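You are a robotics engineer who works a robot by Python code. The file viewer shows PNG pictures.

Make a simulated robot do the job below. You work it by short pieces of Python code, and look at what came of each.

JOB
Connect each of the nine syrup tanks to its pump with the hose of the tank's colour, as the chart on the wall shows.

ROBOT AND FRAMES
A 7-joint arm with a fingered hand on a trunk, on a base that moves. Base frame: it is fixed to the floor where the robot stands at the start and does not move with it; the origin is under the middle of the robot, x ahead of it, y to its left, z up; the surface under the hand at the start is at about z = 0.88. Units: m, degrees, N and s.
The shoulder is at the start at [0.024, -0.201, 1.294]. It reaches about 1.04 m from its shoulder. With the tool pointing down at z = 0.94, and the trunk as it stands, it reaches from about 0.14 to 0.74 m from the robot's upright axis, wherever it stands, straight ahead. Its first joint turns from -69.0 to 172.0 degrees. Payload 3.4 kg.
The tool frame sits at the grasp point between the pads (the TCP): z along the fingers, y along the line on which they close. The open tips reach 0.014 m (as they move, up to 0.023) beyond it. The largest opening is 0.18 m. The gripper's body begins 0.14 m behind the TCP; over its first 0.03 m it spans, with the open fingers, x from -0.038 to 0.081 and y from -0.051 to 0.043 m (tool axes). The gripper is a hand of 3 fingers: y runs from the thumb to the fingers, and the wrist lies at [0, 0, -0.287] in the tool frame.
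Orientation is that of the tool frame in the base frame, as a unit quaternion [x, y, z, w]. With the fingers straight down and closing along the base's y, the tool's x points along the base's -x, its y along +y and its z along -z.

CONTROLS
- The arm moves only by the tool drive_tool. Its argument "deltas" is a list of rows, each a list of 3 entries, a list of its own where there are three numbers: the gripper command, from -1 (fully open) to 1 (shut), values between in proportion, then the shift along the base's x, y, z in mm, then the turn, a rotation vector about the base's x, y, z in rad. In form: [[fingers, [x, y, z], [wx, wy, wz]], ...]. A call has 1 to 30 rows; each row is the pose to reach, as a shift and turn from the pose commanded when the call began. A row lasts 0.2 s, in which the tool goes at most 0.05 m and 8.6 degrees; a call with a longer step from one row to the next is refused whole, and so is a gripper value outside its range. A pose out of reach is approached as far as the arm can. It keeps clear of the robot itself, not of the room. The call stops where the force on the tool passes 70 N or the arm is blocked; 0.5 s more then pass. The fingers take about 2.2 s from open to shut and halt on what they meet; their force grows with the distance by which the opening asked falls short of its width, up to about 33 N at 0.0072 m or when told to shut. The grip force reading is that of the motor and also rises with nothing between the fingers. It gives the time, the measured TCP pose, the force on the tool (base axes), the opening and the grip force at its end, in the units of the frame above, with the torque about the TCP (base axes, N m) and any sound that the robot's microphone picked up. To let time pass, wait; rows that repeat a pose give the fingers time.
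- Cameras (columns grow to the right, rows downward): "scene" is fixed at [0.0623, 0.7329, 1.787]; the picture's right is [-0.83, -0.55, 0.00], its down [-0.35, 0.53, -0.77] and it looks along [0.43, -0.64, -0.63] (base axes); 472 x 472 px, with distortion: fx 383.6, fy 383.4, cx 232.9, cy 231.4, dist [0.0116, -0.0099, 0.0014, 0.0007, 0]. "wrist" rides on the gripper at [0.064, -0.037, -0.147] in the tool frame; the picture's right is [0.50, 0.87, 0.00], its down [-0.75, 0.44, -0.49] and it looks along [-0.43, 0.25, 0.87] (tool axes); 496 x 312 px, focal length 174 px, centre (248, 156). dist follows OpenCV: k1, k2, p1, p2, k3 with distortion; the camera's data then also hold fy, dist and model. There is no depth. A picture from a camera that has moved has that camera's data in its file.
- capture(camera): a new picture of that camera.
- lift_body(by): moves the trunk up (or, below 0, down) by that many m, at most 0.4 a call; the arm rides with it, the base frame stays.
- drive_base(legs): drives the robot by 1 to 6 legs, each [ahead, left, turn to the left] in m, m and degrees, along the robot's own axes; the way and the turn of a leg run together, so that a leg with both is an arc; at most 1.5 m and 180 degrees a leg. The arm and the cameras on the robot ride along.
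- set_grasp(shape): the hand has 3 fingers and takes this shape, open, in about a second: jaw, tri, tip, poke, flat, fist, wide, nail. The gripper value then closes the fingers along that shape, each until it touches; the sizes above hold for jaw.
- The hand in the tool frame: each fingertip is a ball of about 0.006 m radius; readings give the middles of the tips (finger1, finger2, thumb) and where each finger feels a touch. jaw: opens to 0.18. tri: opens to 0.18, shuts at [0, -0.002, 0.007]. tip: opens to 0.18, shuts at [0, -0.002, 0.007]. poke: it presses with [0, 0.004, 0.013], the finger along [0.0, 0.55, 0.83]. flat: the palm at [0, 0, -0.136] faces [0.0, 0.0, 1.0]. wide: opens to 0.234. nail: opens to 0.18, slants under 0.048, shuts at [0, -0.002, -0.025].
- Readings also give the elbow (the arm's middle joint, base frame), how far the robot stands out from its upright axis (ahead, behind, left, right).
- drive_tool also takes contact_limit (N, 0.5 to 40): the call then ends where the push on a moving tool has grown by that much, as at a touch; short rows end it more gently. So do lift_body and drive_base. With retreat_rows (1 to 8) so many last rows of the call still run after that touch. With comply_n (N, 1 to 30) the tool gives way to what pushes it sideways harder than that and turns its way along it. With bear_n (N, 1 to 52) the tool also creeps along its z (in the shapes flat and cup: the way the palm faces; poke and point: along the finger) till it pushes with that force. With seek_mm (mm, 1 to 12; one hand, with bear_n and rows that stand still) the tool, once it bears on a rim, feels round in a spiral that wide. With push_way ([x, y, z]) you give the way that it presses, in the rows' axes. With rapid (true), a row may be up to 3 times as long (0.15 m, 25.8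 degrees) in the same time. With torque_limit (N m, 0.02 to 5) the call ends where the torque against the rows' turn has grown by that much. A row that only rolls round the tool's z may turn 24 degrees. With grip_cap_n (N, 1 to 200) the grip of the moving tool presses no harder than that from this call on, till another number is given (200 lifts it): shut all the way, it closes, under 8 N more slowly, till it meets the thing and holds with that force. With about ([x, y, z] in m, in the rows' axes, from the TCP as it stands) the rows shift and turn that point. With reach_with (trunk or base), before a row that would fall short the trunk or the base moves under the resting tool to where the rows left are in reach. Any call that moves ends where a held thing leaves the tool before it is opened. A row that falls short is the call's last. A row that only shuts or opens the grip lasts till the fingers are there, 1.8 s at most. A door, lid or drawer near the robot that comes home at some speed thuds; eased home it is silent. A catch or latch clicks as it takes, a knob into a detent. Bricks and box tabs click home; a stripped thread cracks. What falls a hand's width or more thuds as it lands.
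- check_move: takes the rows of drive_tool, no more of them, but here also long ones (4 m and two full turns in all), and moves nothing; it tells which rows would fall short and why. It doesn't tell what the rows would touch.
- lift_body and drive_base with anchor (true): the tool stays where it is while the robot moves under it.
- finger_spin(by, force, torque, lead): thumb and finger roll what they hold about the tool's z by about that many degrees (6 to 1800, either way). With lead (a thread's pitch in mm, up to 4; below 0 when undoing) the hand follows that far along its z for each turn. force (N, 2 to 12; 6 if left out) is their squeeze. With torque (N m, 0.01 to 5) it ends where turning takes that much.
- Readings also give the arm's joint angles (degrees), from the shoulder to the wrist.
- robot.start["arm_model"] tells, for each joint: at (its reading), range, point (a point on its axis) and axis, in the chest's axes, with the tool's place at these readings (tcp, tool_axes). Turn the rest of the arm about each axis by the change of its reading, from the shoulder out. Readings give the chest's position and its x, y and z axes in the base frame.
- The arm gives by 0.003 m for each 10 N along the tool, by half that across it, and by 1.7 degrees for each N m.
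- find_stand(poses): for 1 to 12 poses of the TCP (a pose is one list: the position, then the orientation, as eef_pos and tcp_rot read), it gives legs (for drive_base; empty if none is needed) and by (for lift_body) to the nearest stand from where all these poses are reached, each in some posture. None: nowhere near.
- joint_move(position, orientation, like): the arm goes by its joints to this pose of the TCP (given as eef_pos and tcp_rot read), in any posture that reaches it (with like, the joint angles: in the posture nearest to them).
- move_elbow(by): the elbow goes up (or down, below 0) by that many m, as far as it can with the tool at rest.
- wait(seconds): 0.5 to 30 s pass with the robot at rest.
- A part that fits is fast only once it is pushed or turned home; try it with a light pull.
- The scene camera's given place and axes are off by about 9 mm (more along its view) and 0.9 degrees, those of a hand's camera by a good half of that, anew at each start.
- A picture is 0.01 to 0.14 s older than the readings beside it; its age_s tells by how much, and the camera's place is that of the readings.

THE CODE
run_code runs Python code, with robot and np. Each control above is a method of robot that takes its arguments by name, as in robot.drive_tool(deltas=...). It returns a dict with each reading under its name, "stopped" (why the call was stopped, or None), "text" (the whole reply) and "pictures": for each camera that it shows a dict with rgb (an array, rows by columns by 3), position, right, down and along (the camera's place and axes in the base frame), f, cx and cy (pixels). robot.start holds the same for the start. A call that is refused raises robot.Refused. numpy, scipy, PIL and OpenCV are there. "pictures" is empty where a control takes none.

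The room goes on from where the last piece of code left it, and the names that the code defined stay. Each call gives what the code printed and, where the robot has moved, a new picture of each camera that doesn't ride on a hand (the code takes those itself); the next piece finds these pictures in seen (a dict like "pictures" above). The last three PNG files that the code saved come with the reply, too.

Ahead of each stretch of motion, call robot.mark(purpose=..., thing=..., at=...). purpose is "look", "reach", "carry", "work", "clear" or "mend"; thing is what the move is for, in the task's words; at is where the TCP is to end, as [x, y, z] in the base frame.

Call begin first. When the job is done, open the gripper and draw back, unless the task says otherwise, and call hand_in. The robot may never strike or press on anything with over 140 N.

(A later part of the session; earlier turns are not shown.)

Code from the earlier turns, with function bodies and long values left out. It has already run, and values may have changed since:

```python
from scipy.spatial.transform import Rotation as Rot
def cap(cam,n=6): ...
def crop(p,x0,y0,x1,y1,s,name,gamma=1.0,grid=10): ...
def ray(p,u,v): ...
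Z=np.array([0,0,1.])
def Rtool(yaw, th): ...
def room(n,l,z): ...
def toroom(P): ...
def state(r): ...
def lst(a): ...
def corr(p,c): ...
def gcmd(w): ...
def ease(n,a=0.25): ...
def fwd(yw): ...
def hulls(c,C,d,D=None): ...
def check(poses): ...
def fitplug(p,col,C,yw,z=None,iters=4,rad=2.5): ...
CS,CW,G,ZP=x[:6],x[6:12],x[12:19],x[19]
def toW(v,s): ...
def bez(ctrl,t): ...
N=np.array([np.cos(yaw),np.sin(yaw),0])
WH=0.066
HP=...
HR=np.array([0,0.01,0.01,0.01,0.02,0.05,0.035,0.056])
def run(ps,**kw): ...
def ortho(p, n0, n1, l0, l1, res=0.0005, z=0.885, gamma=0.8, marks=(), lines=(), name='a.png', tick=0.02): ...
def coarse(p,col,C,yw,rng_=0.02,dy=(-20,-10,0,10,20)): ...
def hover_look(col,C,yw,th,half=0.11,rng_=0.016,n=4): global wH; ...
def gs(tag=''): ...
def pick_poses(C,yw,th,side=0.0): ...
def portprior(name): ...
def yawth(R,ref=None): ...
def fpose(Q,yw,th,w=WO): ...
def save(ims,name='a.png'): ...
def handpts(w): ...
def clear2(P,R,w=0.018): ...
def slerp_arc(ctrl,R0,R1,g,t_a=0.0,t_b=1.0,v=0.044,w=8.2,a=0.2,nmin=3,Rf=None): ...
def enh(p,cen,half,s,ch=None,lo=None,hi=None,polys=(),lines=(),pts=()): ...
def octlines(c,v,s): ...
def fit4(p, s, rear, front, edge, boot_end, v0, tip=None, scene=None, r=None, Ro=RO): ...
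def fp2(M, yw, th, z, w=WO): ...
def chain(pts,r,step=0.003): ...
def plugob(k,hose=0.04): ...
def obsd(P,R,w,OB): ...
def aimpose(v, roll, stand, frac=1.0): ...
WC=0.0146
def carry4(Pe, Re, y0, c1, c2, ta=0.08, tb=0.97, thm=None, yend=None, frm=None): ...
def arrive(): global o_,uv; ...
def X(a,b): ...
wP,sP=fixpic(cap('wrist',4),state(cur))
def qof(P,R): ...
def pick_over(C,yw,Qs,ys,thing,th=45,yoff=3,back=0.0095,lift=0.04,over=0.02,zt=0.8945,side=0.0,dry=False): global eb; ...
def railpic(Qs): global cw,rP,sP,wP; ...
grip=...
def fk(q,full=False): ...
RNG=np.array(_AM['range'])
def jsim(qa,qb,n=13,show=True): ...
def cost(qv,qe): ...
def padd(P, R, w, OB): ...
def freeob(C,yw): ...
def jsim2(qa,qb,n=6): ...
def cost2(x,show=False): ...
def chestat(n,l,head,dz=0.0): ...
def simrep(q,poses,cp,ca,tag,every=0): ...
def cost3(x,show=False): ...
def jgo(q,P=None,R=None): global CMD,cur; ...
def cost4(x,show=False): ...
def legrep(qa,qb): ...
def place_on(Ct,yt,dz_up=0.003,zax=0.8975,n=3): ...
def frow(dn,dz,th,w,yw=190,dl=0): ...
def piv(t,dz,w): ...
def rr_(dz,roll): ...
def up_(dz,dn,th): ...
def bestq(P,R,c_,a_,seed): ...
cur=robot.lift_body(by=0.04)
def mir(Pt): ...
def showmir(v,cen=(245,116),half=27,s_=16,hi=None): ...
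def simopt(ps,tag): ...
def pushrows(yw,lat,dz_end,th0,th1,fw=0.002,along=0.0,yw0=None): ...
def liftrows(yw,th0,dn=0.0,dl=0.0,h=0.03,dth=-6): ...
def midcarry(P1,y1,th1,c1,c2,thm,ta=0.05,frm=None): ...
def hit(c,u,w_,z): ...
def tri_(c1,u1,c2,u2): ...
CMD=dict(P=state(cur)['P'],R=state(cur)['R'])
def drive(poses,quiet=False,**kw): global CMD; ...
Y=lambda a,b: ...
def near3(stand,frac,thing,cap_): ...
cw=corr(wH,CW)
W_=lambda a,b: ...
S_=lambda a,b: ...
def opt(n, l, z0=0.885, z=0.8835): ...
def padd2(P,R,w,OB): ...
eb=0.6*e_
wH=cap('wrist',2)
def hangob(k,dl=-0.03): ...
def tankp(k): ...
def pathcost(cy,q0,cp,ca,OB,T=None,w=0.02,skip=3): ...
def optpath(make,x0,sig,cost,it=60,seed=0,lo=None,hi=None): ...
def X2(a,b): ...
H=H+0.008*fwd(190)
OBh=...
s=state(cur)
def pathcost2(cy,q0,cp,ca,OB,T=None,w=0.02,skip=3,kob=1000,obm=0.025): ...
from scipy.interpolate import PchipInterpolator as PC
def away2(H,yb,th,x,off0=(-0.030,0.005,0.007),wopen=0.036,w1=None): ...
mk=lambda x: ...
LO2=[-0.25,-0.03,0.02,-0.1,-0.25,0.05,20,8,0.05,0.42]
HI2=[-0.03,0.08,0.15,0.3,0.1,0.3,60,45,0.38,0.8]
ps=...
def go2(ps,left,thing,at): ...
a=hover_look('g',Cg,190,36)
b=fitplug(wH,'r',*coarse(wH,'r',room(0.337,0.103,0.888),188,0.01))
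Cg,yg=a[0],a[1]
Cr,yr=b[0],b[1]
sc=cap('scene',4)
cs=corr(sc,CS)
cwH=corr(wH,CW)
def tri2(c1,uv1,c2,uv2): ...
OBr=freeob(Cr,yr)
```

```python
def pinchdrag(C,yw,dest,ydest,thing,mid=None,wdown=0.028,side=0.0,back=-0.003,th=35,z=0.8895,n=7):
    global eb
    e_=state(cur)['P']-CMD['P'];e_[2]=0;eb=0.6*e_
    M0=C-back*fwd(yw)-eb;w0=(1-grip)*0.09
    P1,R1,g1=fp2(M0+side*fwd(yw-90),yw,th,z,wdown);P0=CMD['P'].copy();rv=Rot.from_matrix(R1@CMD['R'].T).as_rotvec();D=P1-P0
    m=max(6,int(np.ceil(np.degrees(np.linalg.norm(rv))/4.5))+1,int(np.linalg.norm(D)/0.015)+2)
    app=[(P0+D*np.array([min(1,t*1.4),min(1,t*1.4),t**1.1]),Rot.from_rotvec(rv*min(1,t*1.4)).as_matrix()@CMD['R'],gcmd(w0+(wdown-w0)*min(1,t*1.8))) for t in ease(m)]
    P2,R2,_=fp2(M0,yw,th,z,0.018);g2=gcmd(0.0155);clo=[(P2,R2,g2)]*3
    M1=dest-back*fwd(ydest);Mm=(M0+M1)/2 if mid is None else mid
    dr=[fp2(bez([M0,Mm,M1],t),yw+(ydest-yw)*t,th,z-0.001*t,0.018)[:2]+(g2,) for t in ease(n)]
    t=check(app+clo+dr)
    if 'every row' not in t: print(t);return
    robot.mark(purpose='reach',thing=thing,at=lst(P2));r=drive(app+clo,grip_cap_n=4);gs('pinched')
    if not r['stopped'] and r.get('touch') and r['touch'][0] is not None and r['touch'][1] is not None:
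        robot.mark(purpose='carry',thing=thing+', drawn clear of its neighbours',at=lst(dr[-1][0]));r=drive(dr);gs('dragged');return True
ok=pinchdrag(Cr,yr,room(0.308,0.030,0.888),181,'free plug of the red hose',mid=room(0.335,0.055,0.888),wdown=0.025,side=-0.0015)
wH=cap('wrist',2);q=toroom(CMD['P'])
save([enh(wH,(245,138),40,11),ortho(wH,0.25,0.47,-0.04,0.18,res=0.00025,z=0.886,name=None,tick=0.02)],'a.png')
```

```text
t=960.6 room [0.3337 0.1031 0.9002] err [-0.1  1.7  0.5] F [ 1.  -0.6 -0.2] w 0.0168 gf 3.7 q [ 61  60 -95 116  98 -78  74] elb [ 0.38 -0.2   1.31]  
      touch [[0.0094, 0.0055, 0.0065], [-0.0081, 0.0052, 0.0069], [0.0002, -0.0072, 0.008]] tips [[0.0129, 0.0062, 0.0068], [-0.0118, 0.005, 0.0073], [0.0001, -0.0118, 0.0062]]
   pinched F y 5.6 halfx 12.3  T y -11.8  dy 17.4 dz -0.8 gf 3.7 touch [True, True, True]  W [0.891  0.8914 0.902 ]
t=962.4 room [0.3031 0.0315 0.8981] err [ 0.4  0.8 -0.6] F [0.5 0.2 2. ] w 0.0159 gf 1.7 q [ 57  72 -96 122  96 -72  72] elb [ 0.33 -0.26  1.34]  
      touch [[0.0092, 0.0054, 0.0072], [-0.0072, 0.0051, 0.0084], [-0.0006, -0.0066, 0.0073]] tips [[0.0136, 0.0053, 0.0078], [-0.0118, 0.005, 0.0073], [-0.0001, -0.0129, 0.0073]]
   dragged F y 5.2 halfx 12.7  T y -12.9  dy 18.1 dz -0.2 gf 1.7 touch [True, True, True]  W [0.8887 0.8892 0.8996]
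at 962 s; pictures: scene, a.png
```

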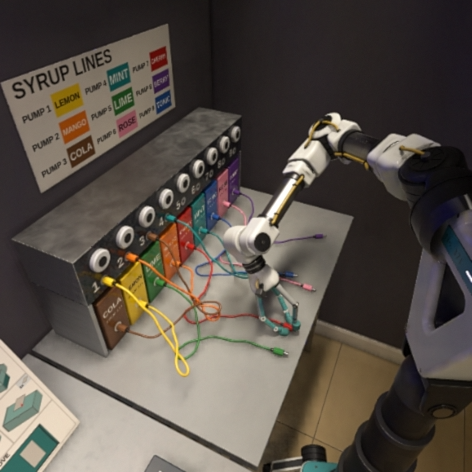

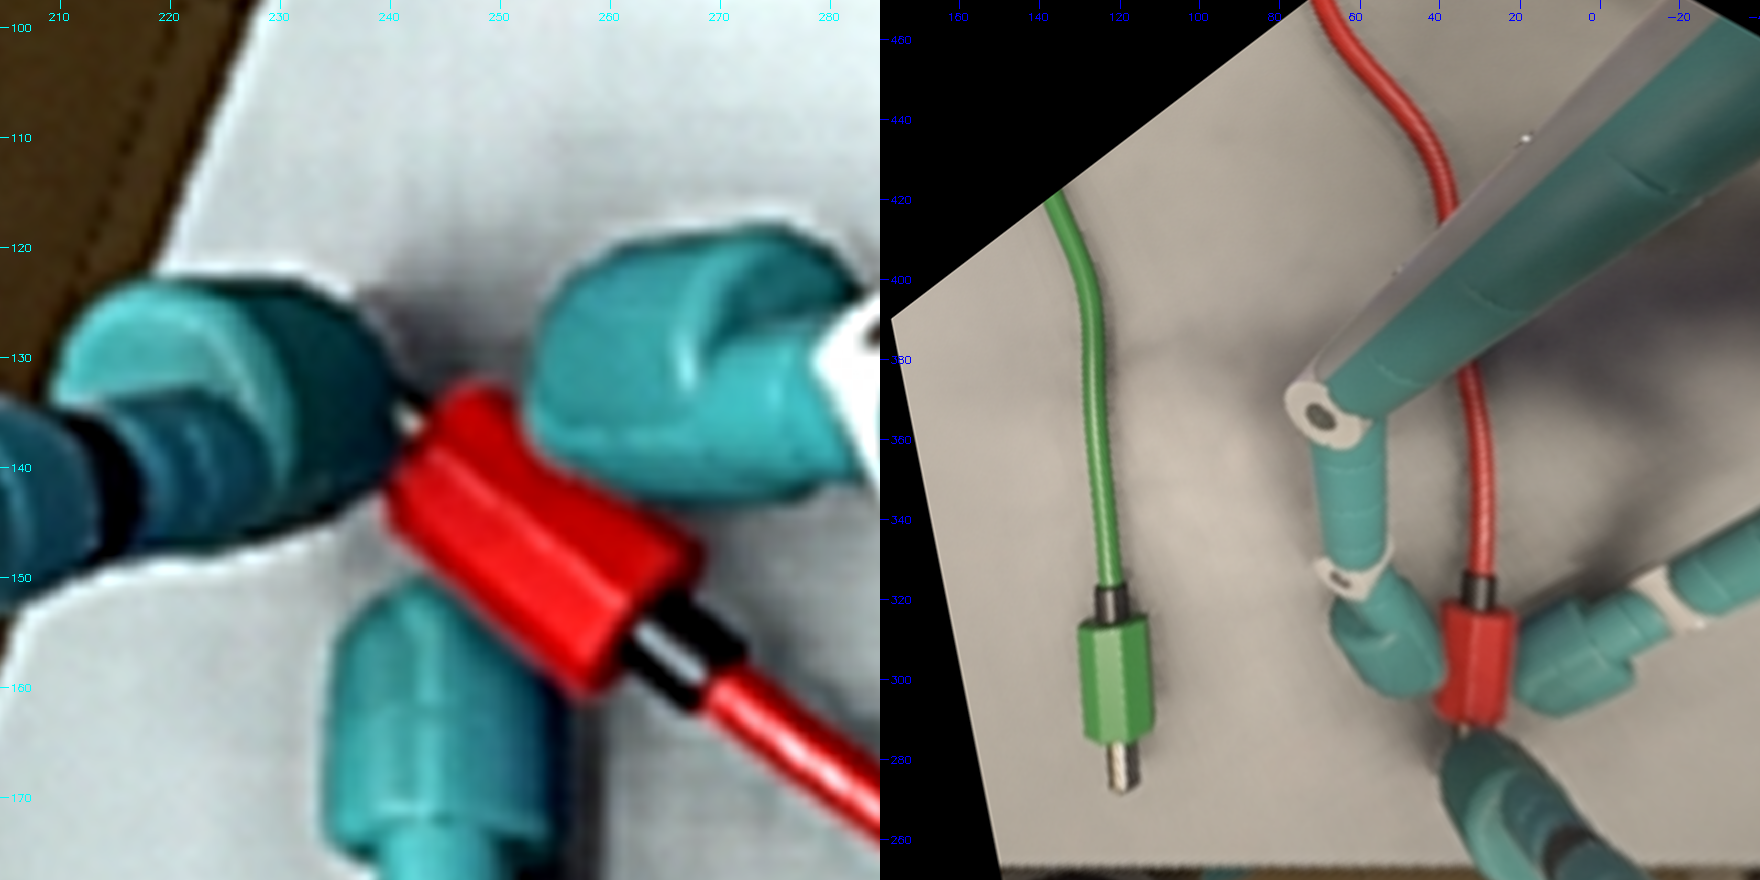

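```python
def hop(C,yw,th,left,thing,up=0.035,h=0.022,w=0.034):
    P0,R0=CMD['P'].copy(),CMD['R'];P,R=pick_poses(C,yw,th);H=P+h*Z-0.004*fwd(yw);g=gcmd(w)
    ps=[(P0,R0,gcmd(0.030))]+slerp_arc([P0,P0+up*Z+0.01*Z,H+(up-h+0.01)*Z,H],R0,R,g,0.2,0.9,v=0.03,w=6,a=0.2,nmin=6)
    t=check(ps)
    if 'every row' not in t: print(t);return
    robot.mark(purpose='clear',thing=left,at=lst(ps[2][0]));drive(ps[:1],quiet=True)
    robot.mark(purpose='reach',thing=thing,at=lst(P));return drive(ps[1:])
hop(room(0.3015,0.1195,0.888),192,45,'red plug','free plug of the green hose')
a=hover_look('g',room(0.3015,0.1195,0.888),192,45)
b=fitplug(wH,'r',*coarse(wH,'r',room(0.306,0.031,0.888),185,0.016));print(toroom(b[0]),b[1:3])
save([b[3],ortho(wH,0.25,0.47,-0.04,0.18,res=0.0004,z=0.886,name=None,lines=[(b[0]-0.05*fwd(b[1]),b[0]+0.03*fwd(b[1]))])],'b.png')
```

```text
t=965.6 room [0.3133 0.1192 0.9212] err [-0.9 -1.  -0.5] F [ 0.   0.2 -1.3] w 0.0339 gf 0.0 q [ 62  54 -94 110 108 -84  69] elb [ 0.39 -0.17  1.3 ]  
(array([0.2806, 0.1643, 0.8881]), np.float64(193.86781712113006), 33) [0.3023 0.1197 0.8881]
[0.3044 0.0279 0.8881] (np.float64(194.03765995171577), 43)
at 966 s; pictures: scene, a.png, b.png
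```

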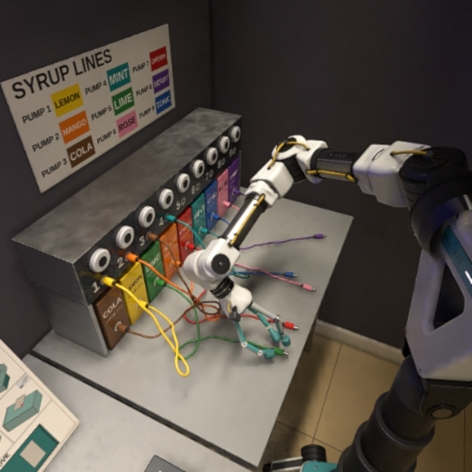

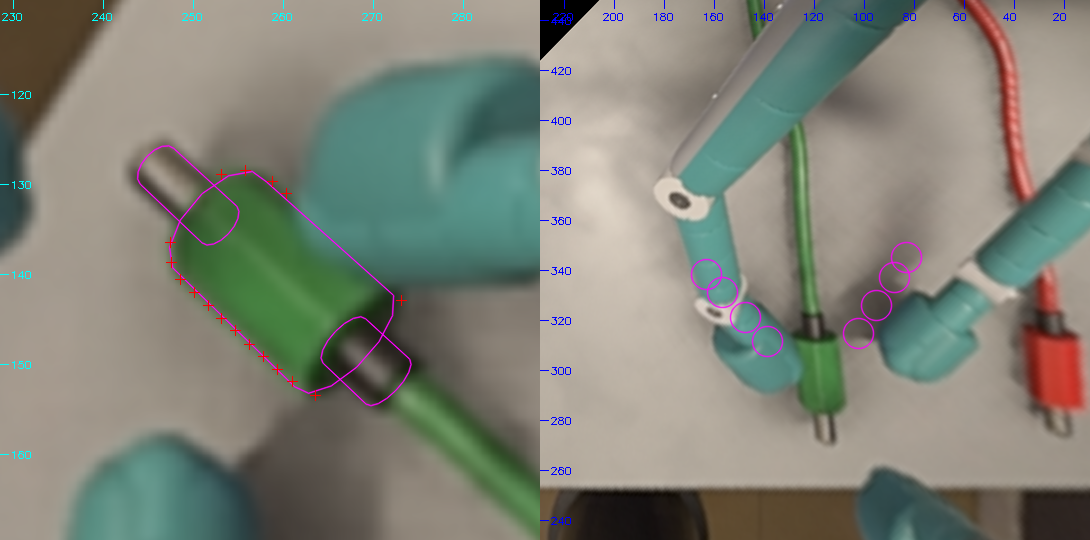

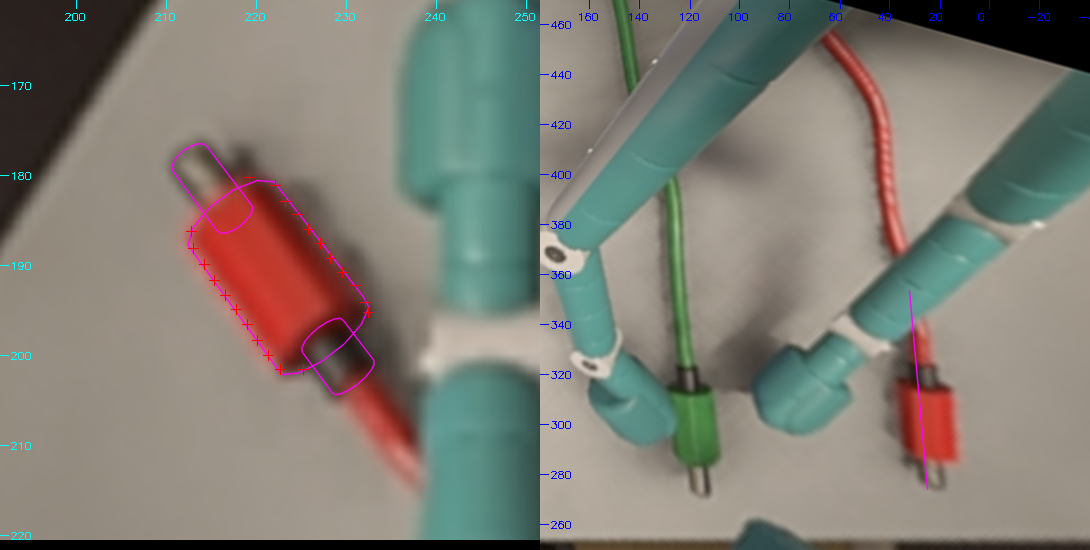

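```python
Cg,yg=a[0],a[1];Cr,yr=b[0],b[1]
Qs=Cr-0.010*fwd(yr)
pick_over(Cg,yg-1,Qs,yr-1,'free plug of the green hose',th=45,yoff=1,back=0.0085,lift=0.035,over=0.002,zt=0.9055)
```

```text
6 0.112 every row is in reach
t=968.5 room [0.311  0.123  0.8945] err [0.8 2.2 2.3] F [0.4 0.  4.8] w 0.0224 gf 7.7 q [ 60  51 -95 107 106 -83  67] elb [ 0.4  -0.15  1.28]  
      touch [[0.0078, 0.0044, 0.0056], [-0.0083, 0.0042, 0.0047], [0.0001, -0.0122, 0.0086]] tips [[0.0126, 0.0037, 0.0062], [-0.0131, 0.0043, 0.0055], [0.0007, -0.015, 0.0059]]
   closed F y 4.0 halfx 12.9  T y -15.0  dy 19.0 dz 0.0 gf 7.7 touch [True, True, True]  W [0.8875 0.8876 0.901 ]
contact z [-0.6  0.2  9.1]
t=970.5 room [0.3128 0.0295 0.9165] err [-3.1 -0.   1.2] F [-0.1  0.3 -0.8] w 0.0191 gf 7.4 q [ 61  61 -96 106 112 -89  57] elb [ 0.37 -0.21  1.31]  
      touch [[0.0081, 0.0051, 0.0063], [-0.0087, 0.0051, 0.0062], [-0.0002, -0.0064, 0.0081]] tips [[0.0122, 0.005, 0.0066], [-0.0124, 0.0048, 0.0058], [-0.0006, -0.0108, 0.0061]]
   on hose F y 4.9 halfx 12.3  T y -10.8  dy 15.7 dz -0.1 gf 7.4 touch [True, True, True]  W [0.9084 0.9091 0.9211]
[20.6 20.7 28.4]
finger mid [0.3111 0.0292 0.9088]
at 971 s; pictures: scene, a.png
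```

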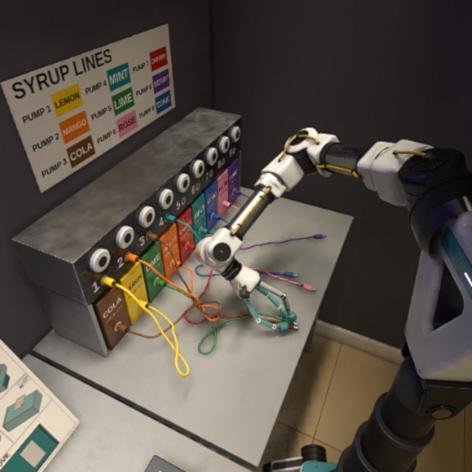

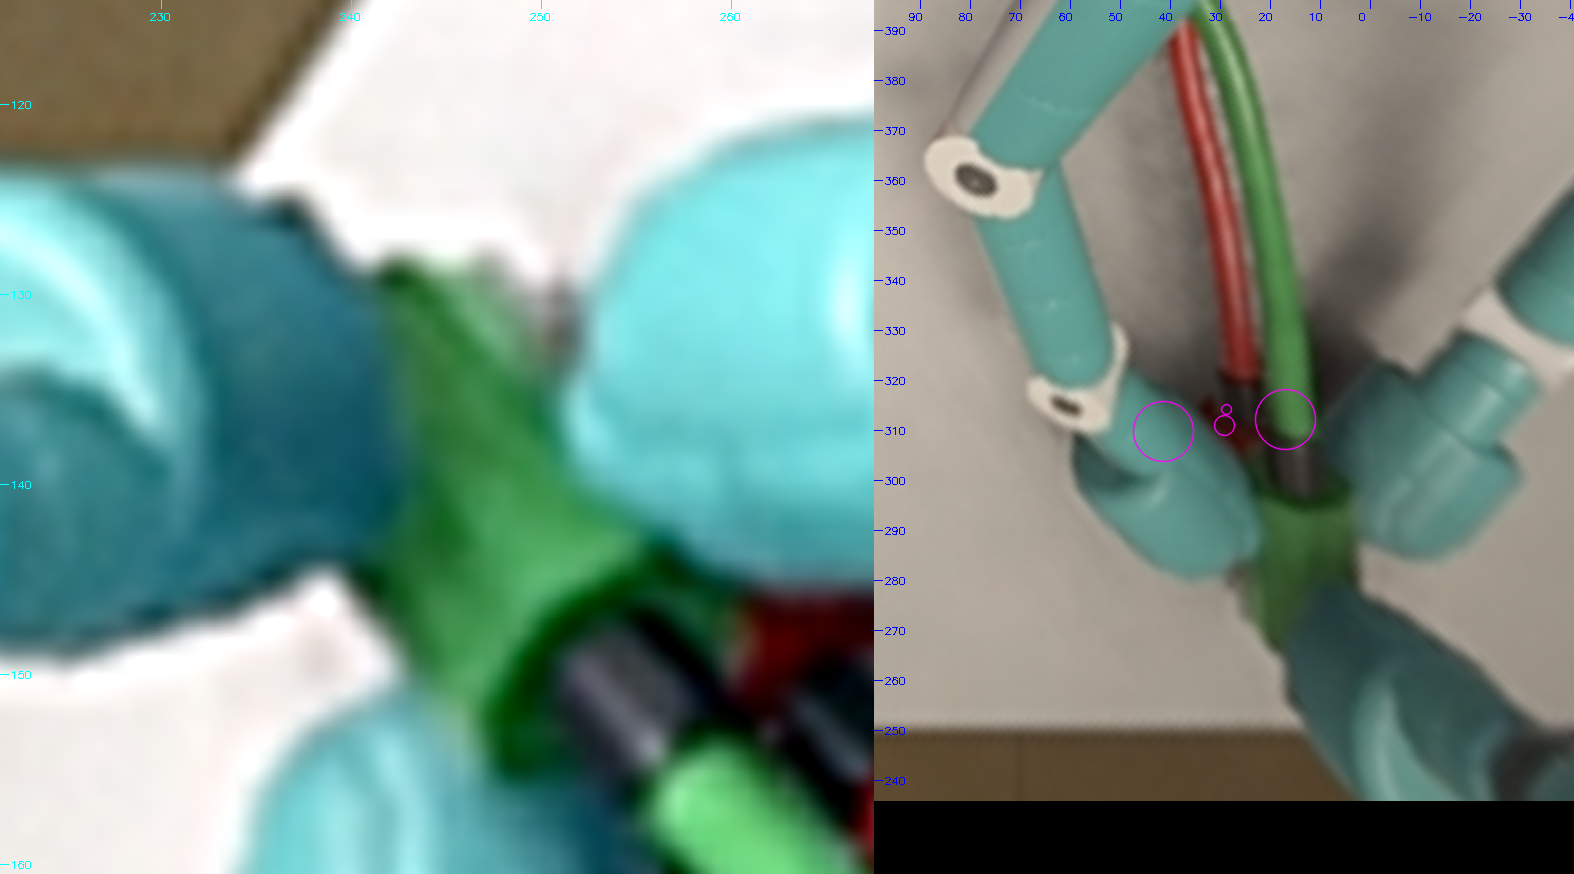

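```python
robot.mark(purpose='work',thing='green plug, seated deeper in the fingers',at=lst(CMD['P']-0.012*Z))
r=drive(pushrows(193,-0.0008,-0.0172,51,61),grip_cap_n=3,contact_limit=14);gs('pushed')
railpic(Qs)
```

```text
t=972.2 room [0.3173 0.0301 0.9026] err [1.7 1.4 4.8] F [ 4.8 -0.6 13.2] w 0.0231 gf 3.2 q [ 58  53 -96  91 119 -96  50] elb [ 0.39 -0.16  1.28]  
      touch [None, [-0.0092, 0.0072, 0.0092], [0.0002, -0.0177, 0.0092]] tips [[0.013, 0.0046, 0.0061], [-0.0118, 0.003, 0.0056], [-0.0003, -0.0211, 0.0077]]
   pushed F y 3.8 halfx 12.4  T y -21.1  dy 24.9 dz 1.9 gf 3.2 touch [False, True, True]  W [0.8957 0.8973 0.9175]
finger mid [0.3139 0.0304 0.8965]
at 973 s; pictures: scene, a.png
```

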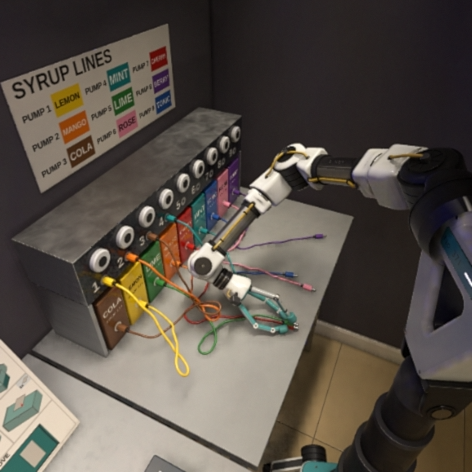

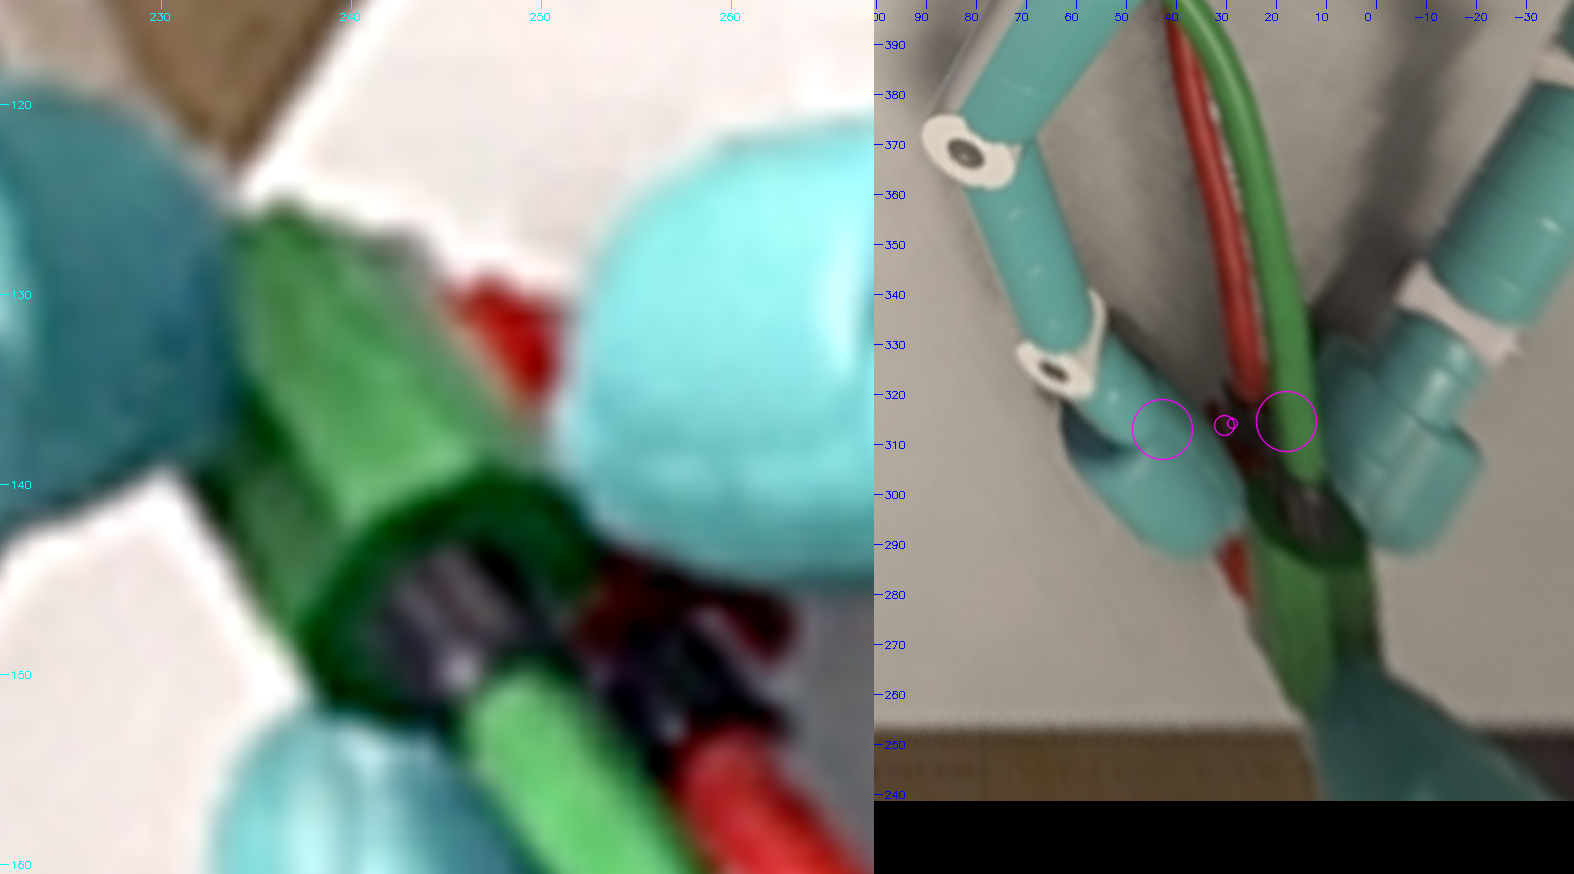

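```python
v=fit4(wP,sP,{0:X(300,640),1:X(365,520),2:X(490,468),3:X(585,500)},{2:X(288,205),3:X(385,245)},[X(200,500),X(260,590),X(470,335),X(530,420)],X(540,730),np.array([0,-0.008,0.012,61,0,0]))
q=dict(wP);q['rgb']=255*(wP['rgb']/255)**0.55;C_,d_=toW(v,sP);print(toroom(C_))
save([enh(q,(243,138),26,17,lines=octlines(cw,v,sP),polys=hulls(cw,C_,d_)[1:]),enh(q,(243,138),26,17,polys=hulls(cw,Cr,fwd(yr)))],'a.png')
```

```text
v [ -0.0006  -0.0073   0.0087  60.6807  -1.6766 -47.5286] sd [0.6 0.3 1.6 1.1 1.  2. ] 
res [ 0.6 -0.3  0.2  1.1 -0.3  0.3  0.4 -0.4  0.6  0.5  0.5 -1.  -0.5 -0.8  0.6 -0.  -0.7 -1.6 -0.2  0.  -0.1  0.4]
along [-8.5 -7.4  5.9] above [-9.1 -7.4 12.5] side [ 12.1 -12.6  -0.7] tip px [231.3 125.9] dir [-0.994 -0.105  0.014] tip rel [-424.1   31.9 -215.3]
[0.3064 0.0289 0.9044]
at 973 s; pictures: a.png
```

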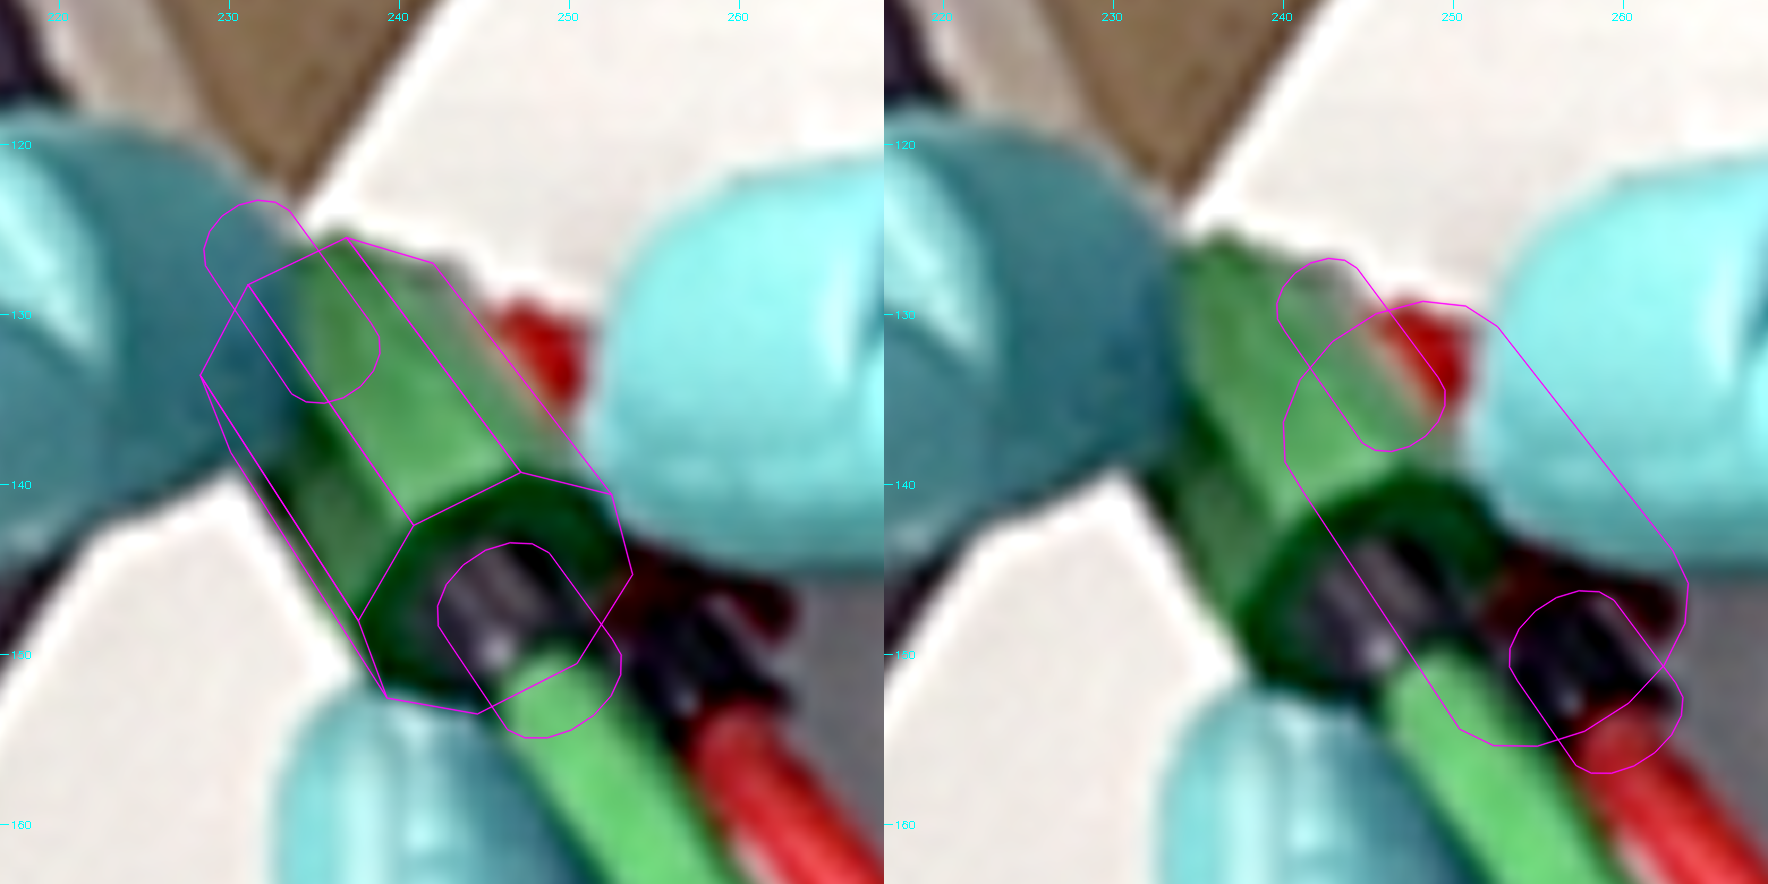

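```python
robot.mark(purpose='carry',thing='free plug of the green hose, to pump 5',at=lst(CMD['P']+0.035*Z))
r=drive(liftrows(193,61,0.0,-0.008,h=0.035,dth=-8),grip_cap_n=7);gs('lifted')
railpic(Qs)
```

```text
t=974.4 room [0.3134 0.02   0.9325] err [-1.  -0.6 -0.5] F [-0.5  1.4  0. ] w 0.0193 gf 7.1 q [ 61  62 -95 105 114 -92  56] elb [ 0.37 -0.21  1.31]  
      touch [[0.007, 0.0049, 0.0053], [-0.0064, 0.0016, 0.0049], [0.0006, -0.0121, 0.0084]] tips [[0.0107, 0.0061, 0.0059], [-0.0095, 0.0055, 0.006], [0.0002, -0.0166, 0.0069]]
   lifted F y 5.8 halfx 10.1  T y -16.6  dy 22.4 dz 1.0 gf 7.1 touch [True, True, True]  W [0.9241 0.9245 0.9417]
finger mid [0.312  0.0204 0.9243]
at 975 s; pictures: scene, a.png
```

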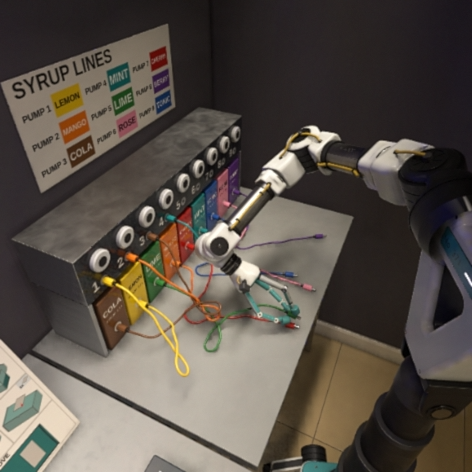

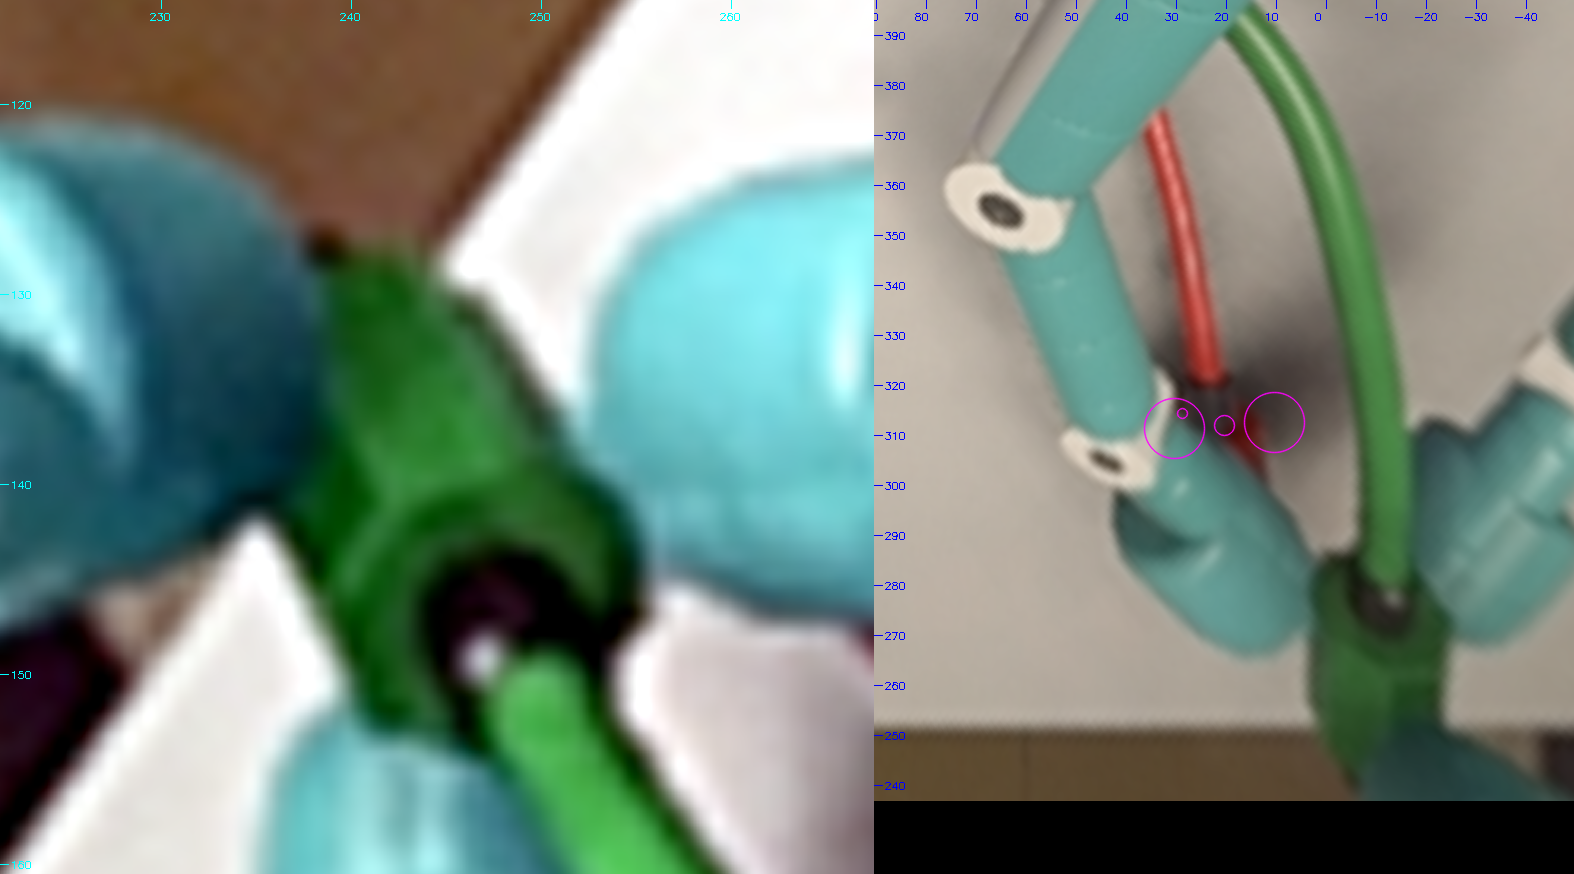

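```python
port=portprior(5)+room(0,-0.0012,-0.001)
v=fit4(wP,sP,{0:X(340,605),1:X(392,500),2:X(505,466),3:X(610,492),4:X(645,570)},{2:X(390,245),3:X(478,290)},[X(295,555),X(345,685),X(525,350),X(572,425)],X(540,700),np.array([0,-0.004,0.010,70,0,0]))
q=dict(wP);q['rgb']=255*(wP['rgb']/255)**0.55;C_,d_=toW(v,sP)
sc=cap('scene',3);cs=corr(sc,CS)
save([enh(q,(245,140),23,19,lines=octlines(cw,v,sP),polys=hulls(cw,C_,d_)[1:]),crop(sc,150,195,280,365,5,None,0.8,grid=10)],'a.png')
s=state(cur);OB=hangob(4,-0.1)
for roll in(-45,-35,30,38,45,55):
    Pe,Re=aimpose(v,roll,0.018);Pi=Pe+(0.018+0.0135)*N
    q,e=bestq(Pe,Re,s['cp'],s['ca'],np.array([60,80,-100,120,-30,-50,-60.]))
    print(roll,np.round(yawth(Re,370)),toroom(Pe).round(3),clear2(Pi,Re).round(3),round(obsd(Pi,Re,0.02,OB),3),round(obsd(Pe,Re,0.02,OB),3),q.round(0),round(e,4))
```

```text
v [ -0.0014  -0.0032   0.0128  72.642   -4.4177 -48.3056] sd [0.7 0.4 1.8 1.  0.9 1.6] 
res [-1.2  0.6 -0.5  0.3  0.4 -1.4  0.7  0.1  0.3  2.5 -1.   0.   0.4 -0.8 -0.3  1.1  0.1 -0.1 -0.3 -1.2  0.1  1.4 -0.2  1.2]
along [-10.1  -8.3  -1.6] above [-6.8 -6.3 14.5] side [ 10.1 -10.    0.2] tip px [237.9 129.4] dir [-0.933 -0.15  -0.327] tip rel [-426.7  109.6 -200.7]
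-45 [363.  81.] [ 0.647 -0.095  1.121] [0.009 0.015 0.185 0.512] 0.002 -0.002 [ 27.  82. -80. 122. -34. -85. -99.] 0.0
-35 [363.  78.] [ 0.647 -0.095  1.121] [0.009 0.01  0.192 0.507] 0.0 -0.004 [ 28.  85. -81. 124. -32. -81. -89.] 0.0
30 [364.  73.] [ 0.647 -0.096  1.121] [0.009 0.008 0.201 0.446] 0.026 0.026 [ 29.  99. -83. 120. -46. -51.  -8.] 0.0
38 [363.  74.] [ 0.647 -0.096  1.121] [0.009 0.012 0.196 0.441] 0.033 0.032 [ 29.  99. -83. 118. -51. -49.   4.] 0.0
45 [363.  75.] [ 0.647 -0.096  1.121] [0.009 0.016 0.192 0.438] 0.038 0.036 [ 29. 100. -83. 116. -56. -48.  15.] 0.0
55 [361.  77.] [ 0.647 -0.096  1.12 ] [0.009 0.022 0.188 0.436] 0.046 0.043 [ 29. 100. -84. 114. -62. -48.  31.] 0.0
at 978 s; pictures: a.png
```

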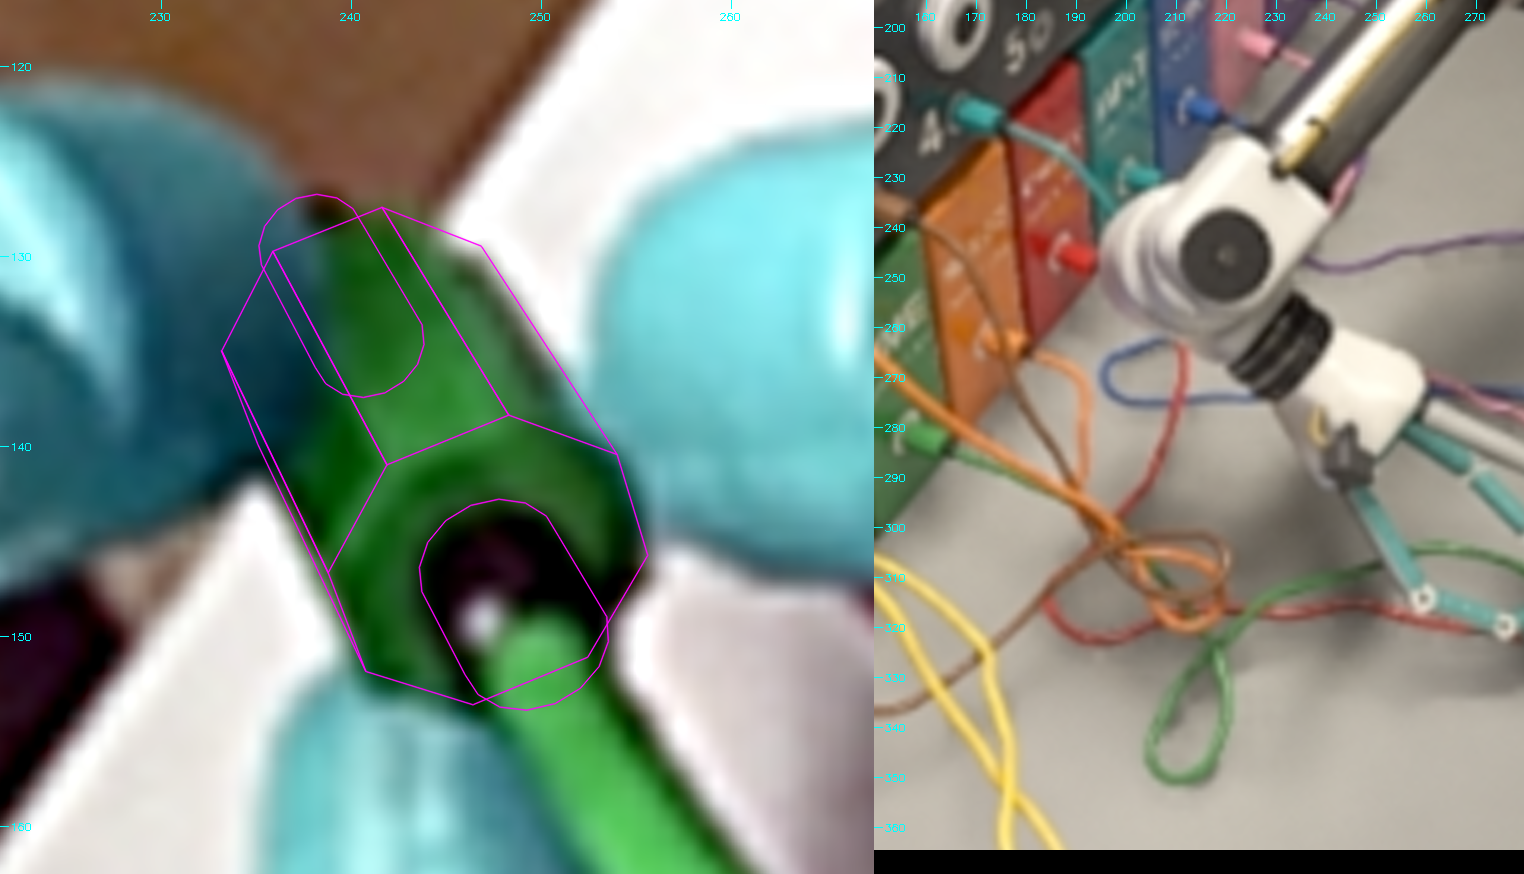

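```python
Pe,Re=aimpose(v,35,0.018)
mintob=np.vstack([plugob(4,0.02),chain([room(0.655,-0.005,1.12),room(0.60,-0.02,1.09),room(0.55,-0.06,1.01),room(0.50,-0.11,0.94),room(0.45,-0.15,0.92)],0.01,0.008)])
OBh=np.vstack([hangob(3,0.02),hangob(2,-0.05),mintob,chain([room(0.55,0.1,1.0),room(0.47,0.13,0.97),room(0.5,0.12,0.95)],0.02,0.01)])
mk=lambda x:carry4(Pe,Re,193,room(*x[:3]),room(*x[3:6]),ta=x[6],tb=x[7],thm=x[8])
LO=[-0.1,-0.2,0.09,-0.25,-0.15,-0.08,0.04,0.8,15];HI=[0.25,0.15,0.3,-0.06,0.1,0.12,0.25,0.97,65]
cy,xc=optpath(mk,[0.12,-0.06,0.18,-0.14,-0.03,0.02,0.07,0.95,42],[0.03]*6+[0.03,0.02,5],lambda p:pathcost2(p,s['q'],s['cp'],s['ca'],OBh,tankp(3)),it=70,lo=LO,hi=HI)
print([(toroom(P).round(2).tolist(),np.round(yawth(R,280)).tolist()) for P,R,g in cy[::4]])
```

```text
[0.117, -0.054, 0.248, -0.06, -0.093, -0.08, 0.042, 0.946, 40.688] 7.21 {'n': 31, 'err': np.float64(0.0), 'mg': 5, 'cl': array([0.047, 0.044, 0.079, 0.433]), 'ob': np.float64(0.023), 'ez': np.float64(1.32), 'ln': np.float64(0.45), 'dT': np.float64(0.395), 'q': array([  52.,   99., -104.,  119.,  -49.,  -48.,   -4.]), 'iob': 3}
[([0.32, 0.02, 0.94], [193.0, 53.0]), ([0.35, 0.0, 1.0], [204.0, 49.0]), ([0.41, -0.03, 1.06], [233.0, 42.0]), ([0.47, -0.07, 1.08], [261.0, 40.0]), ([0.52, -0.1, 1.09], [288.0, 42.0]), ([0.57, -0.12, 1.09], [312.0, 50.0]), ([0.62, -0.12, 1.1], [342.0, 63.0]), ([0.64, -0.1, 1.12], [363.0, 73.0])]
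at 978 s; pictures: none, as the robot has not moved
```

```python
cy=cy[1:] if len(cy)==31 else cy
t=check(cy[:30]);print(t[:120])
if 'every row' in t:
    robot.mark(purpose='carry',thing='free plug of the green hose, to pump 5',at=lst(Pe))
    r=run(cy,grip_cap_n=7.5);gs('arrived');print(r.get('heard'))
    arrive()
```

```text
every row is in reach
fingertips at the last pose, as now bent (base frame): [[0.657, 0.0, 1.109], [0.656, 0.014, 1.122]
t=987.1 room [ 0.6462 -0.0967  1.1213] err [-0.7 -0.4  0.6] F [ 0.1  0.4 -0.3] w 0.02 gf 7.5 q [  75  100 -124  120  -48  -47   -9] elb [ 0.18 -0.35  1.41]  
      touch [[0.0068, 0.0034, 0.0056], [-0.0064, 0.0013, 0.0052], [-0.0004, -0.0125, 0.0079]] tips [[0.0101, 0.0059, 0.0046], [-0.0088, 0.0041, 0.0046], [0.0002, -0.0166, 0.0069]]
   arrived F y 5.0 halfx 9.4  T y -16.6  dy 21.6 dz 2.3 gf 7.5 touch [True, True, True]  W [1.1097 1.1219 1.1319]
None
ring px [233.52 122.84] shift [-1.06 -0.08] n 41 rms 0.24
wrist x0,y0 222 115 s19 | scene x0,y0 175 189 s36 offset 874
at 987 s; pictures: scene, p.png, a.png, b.png
```

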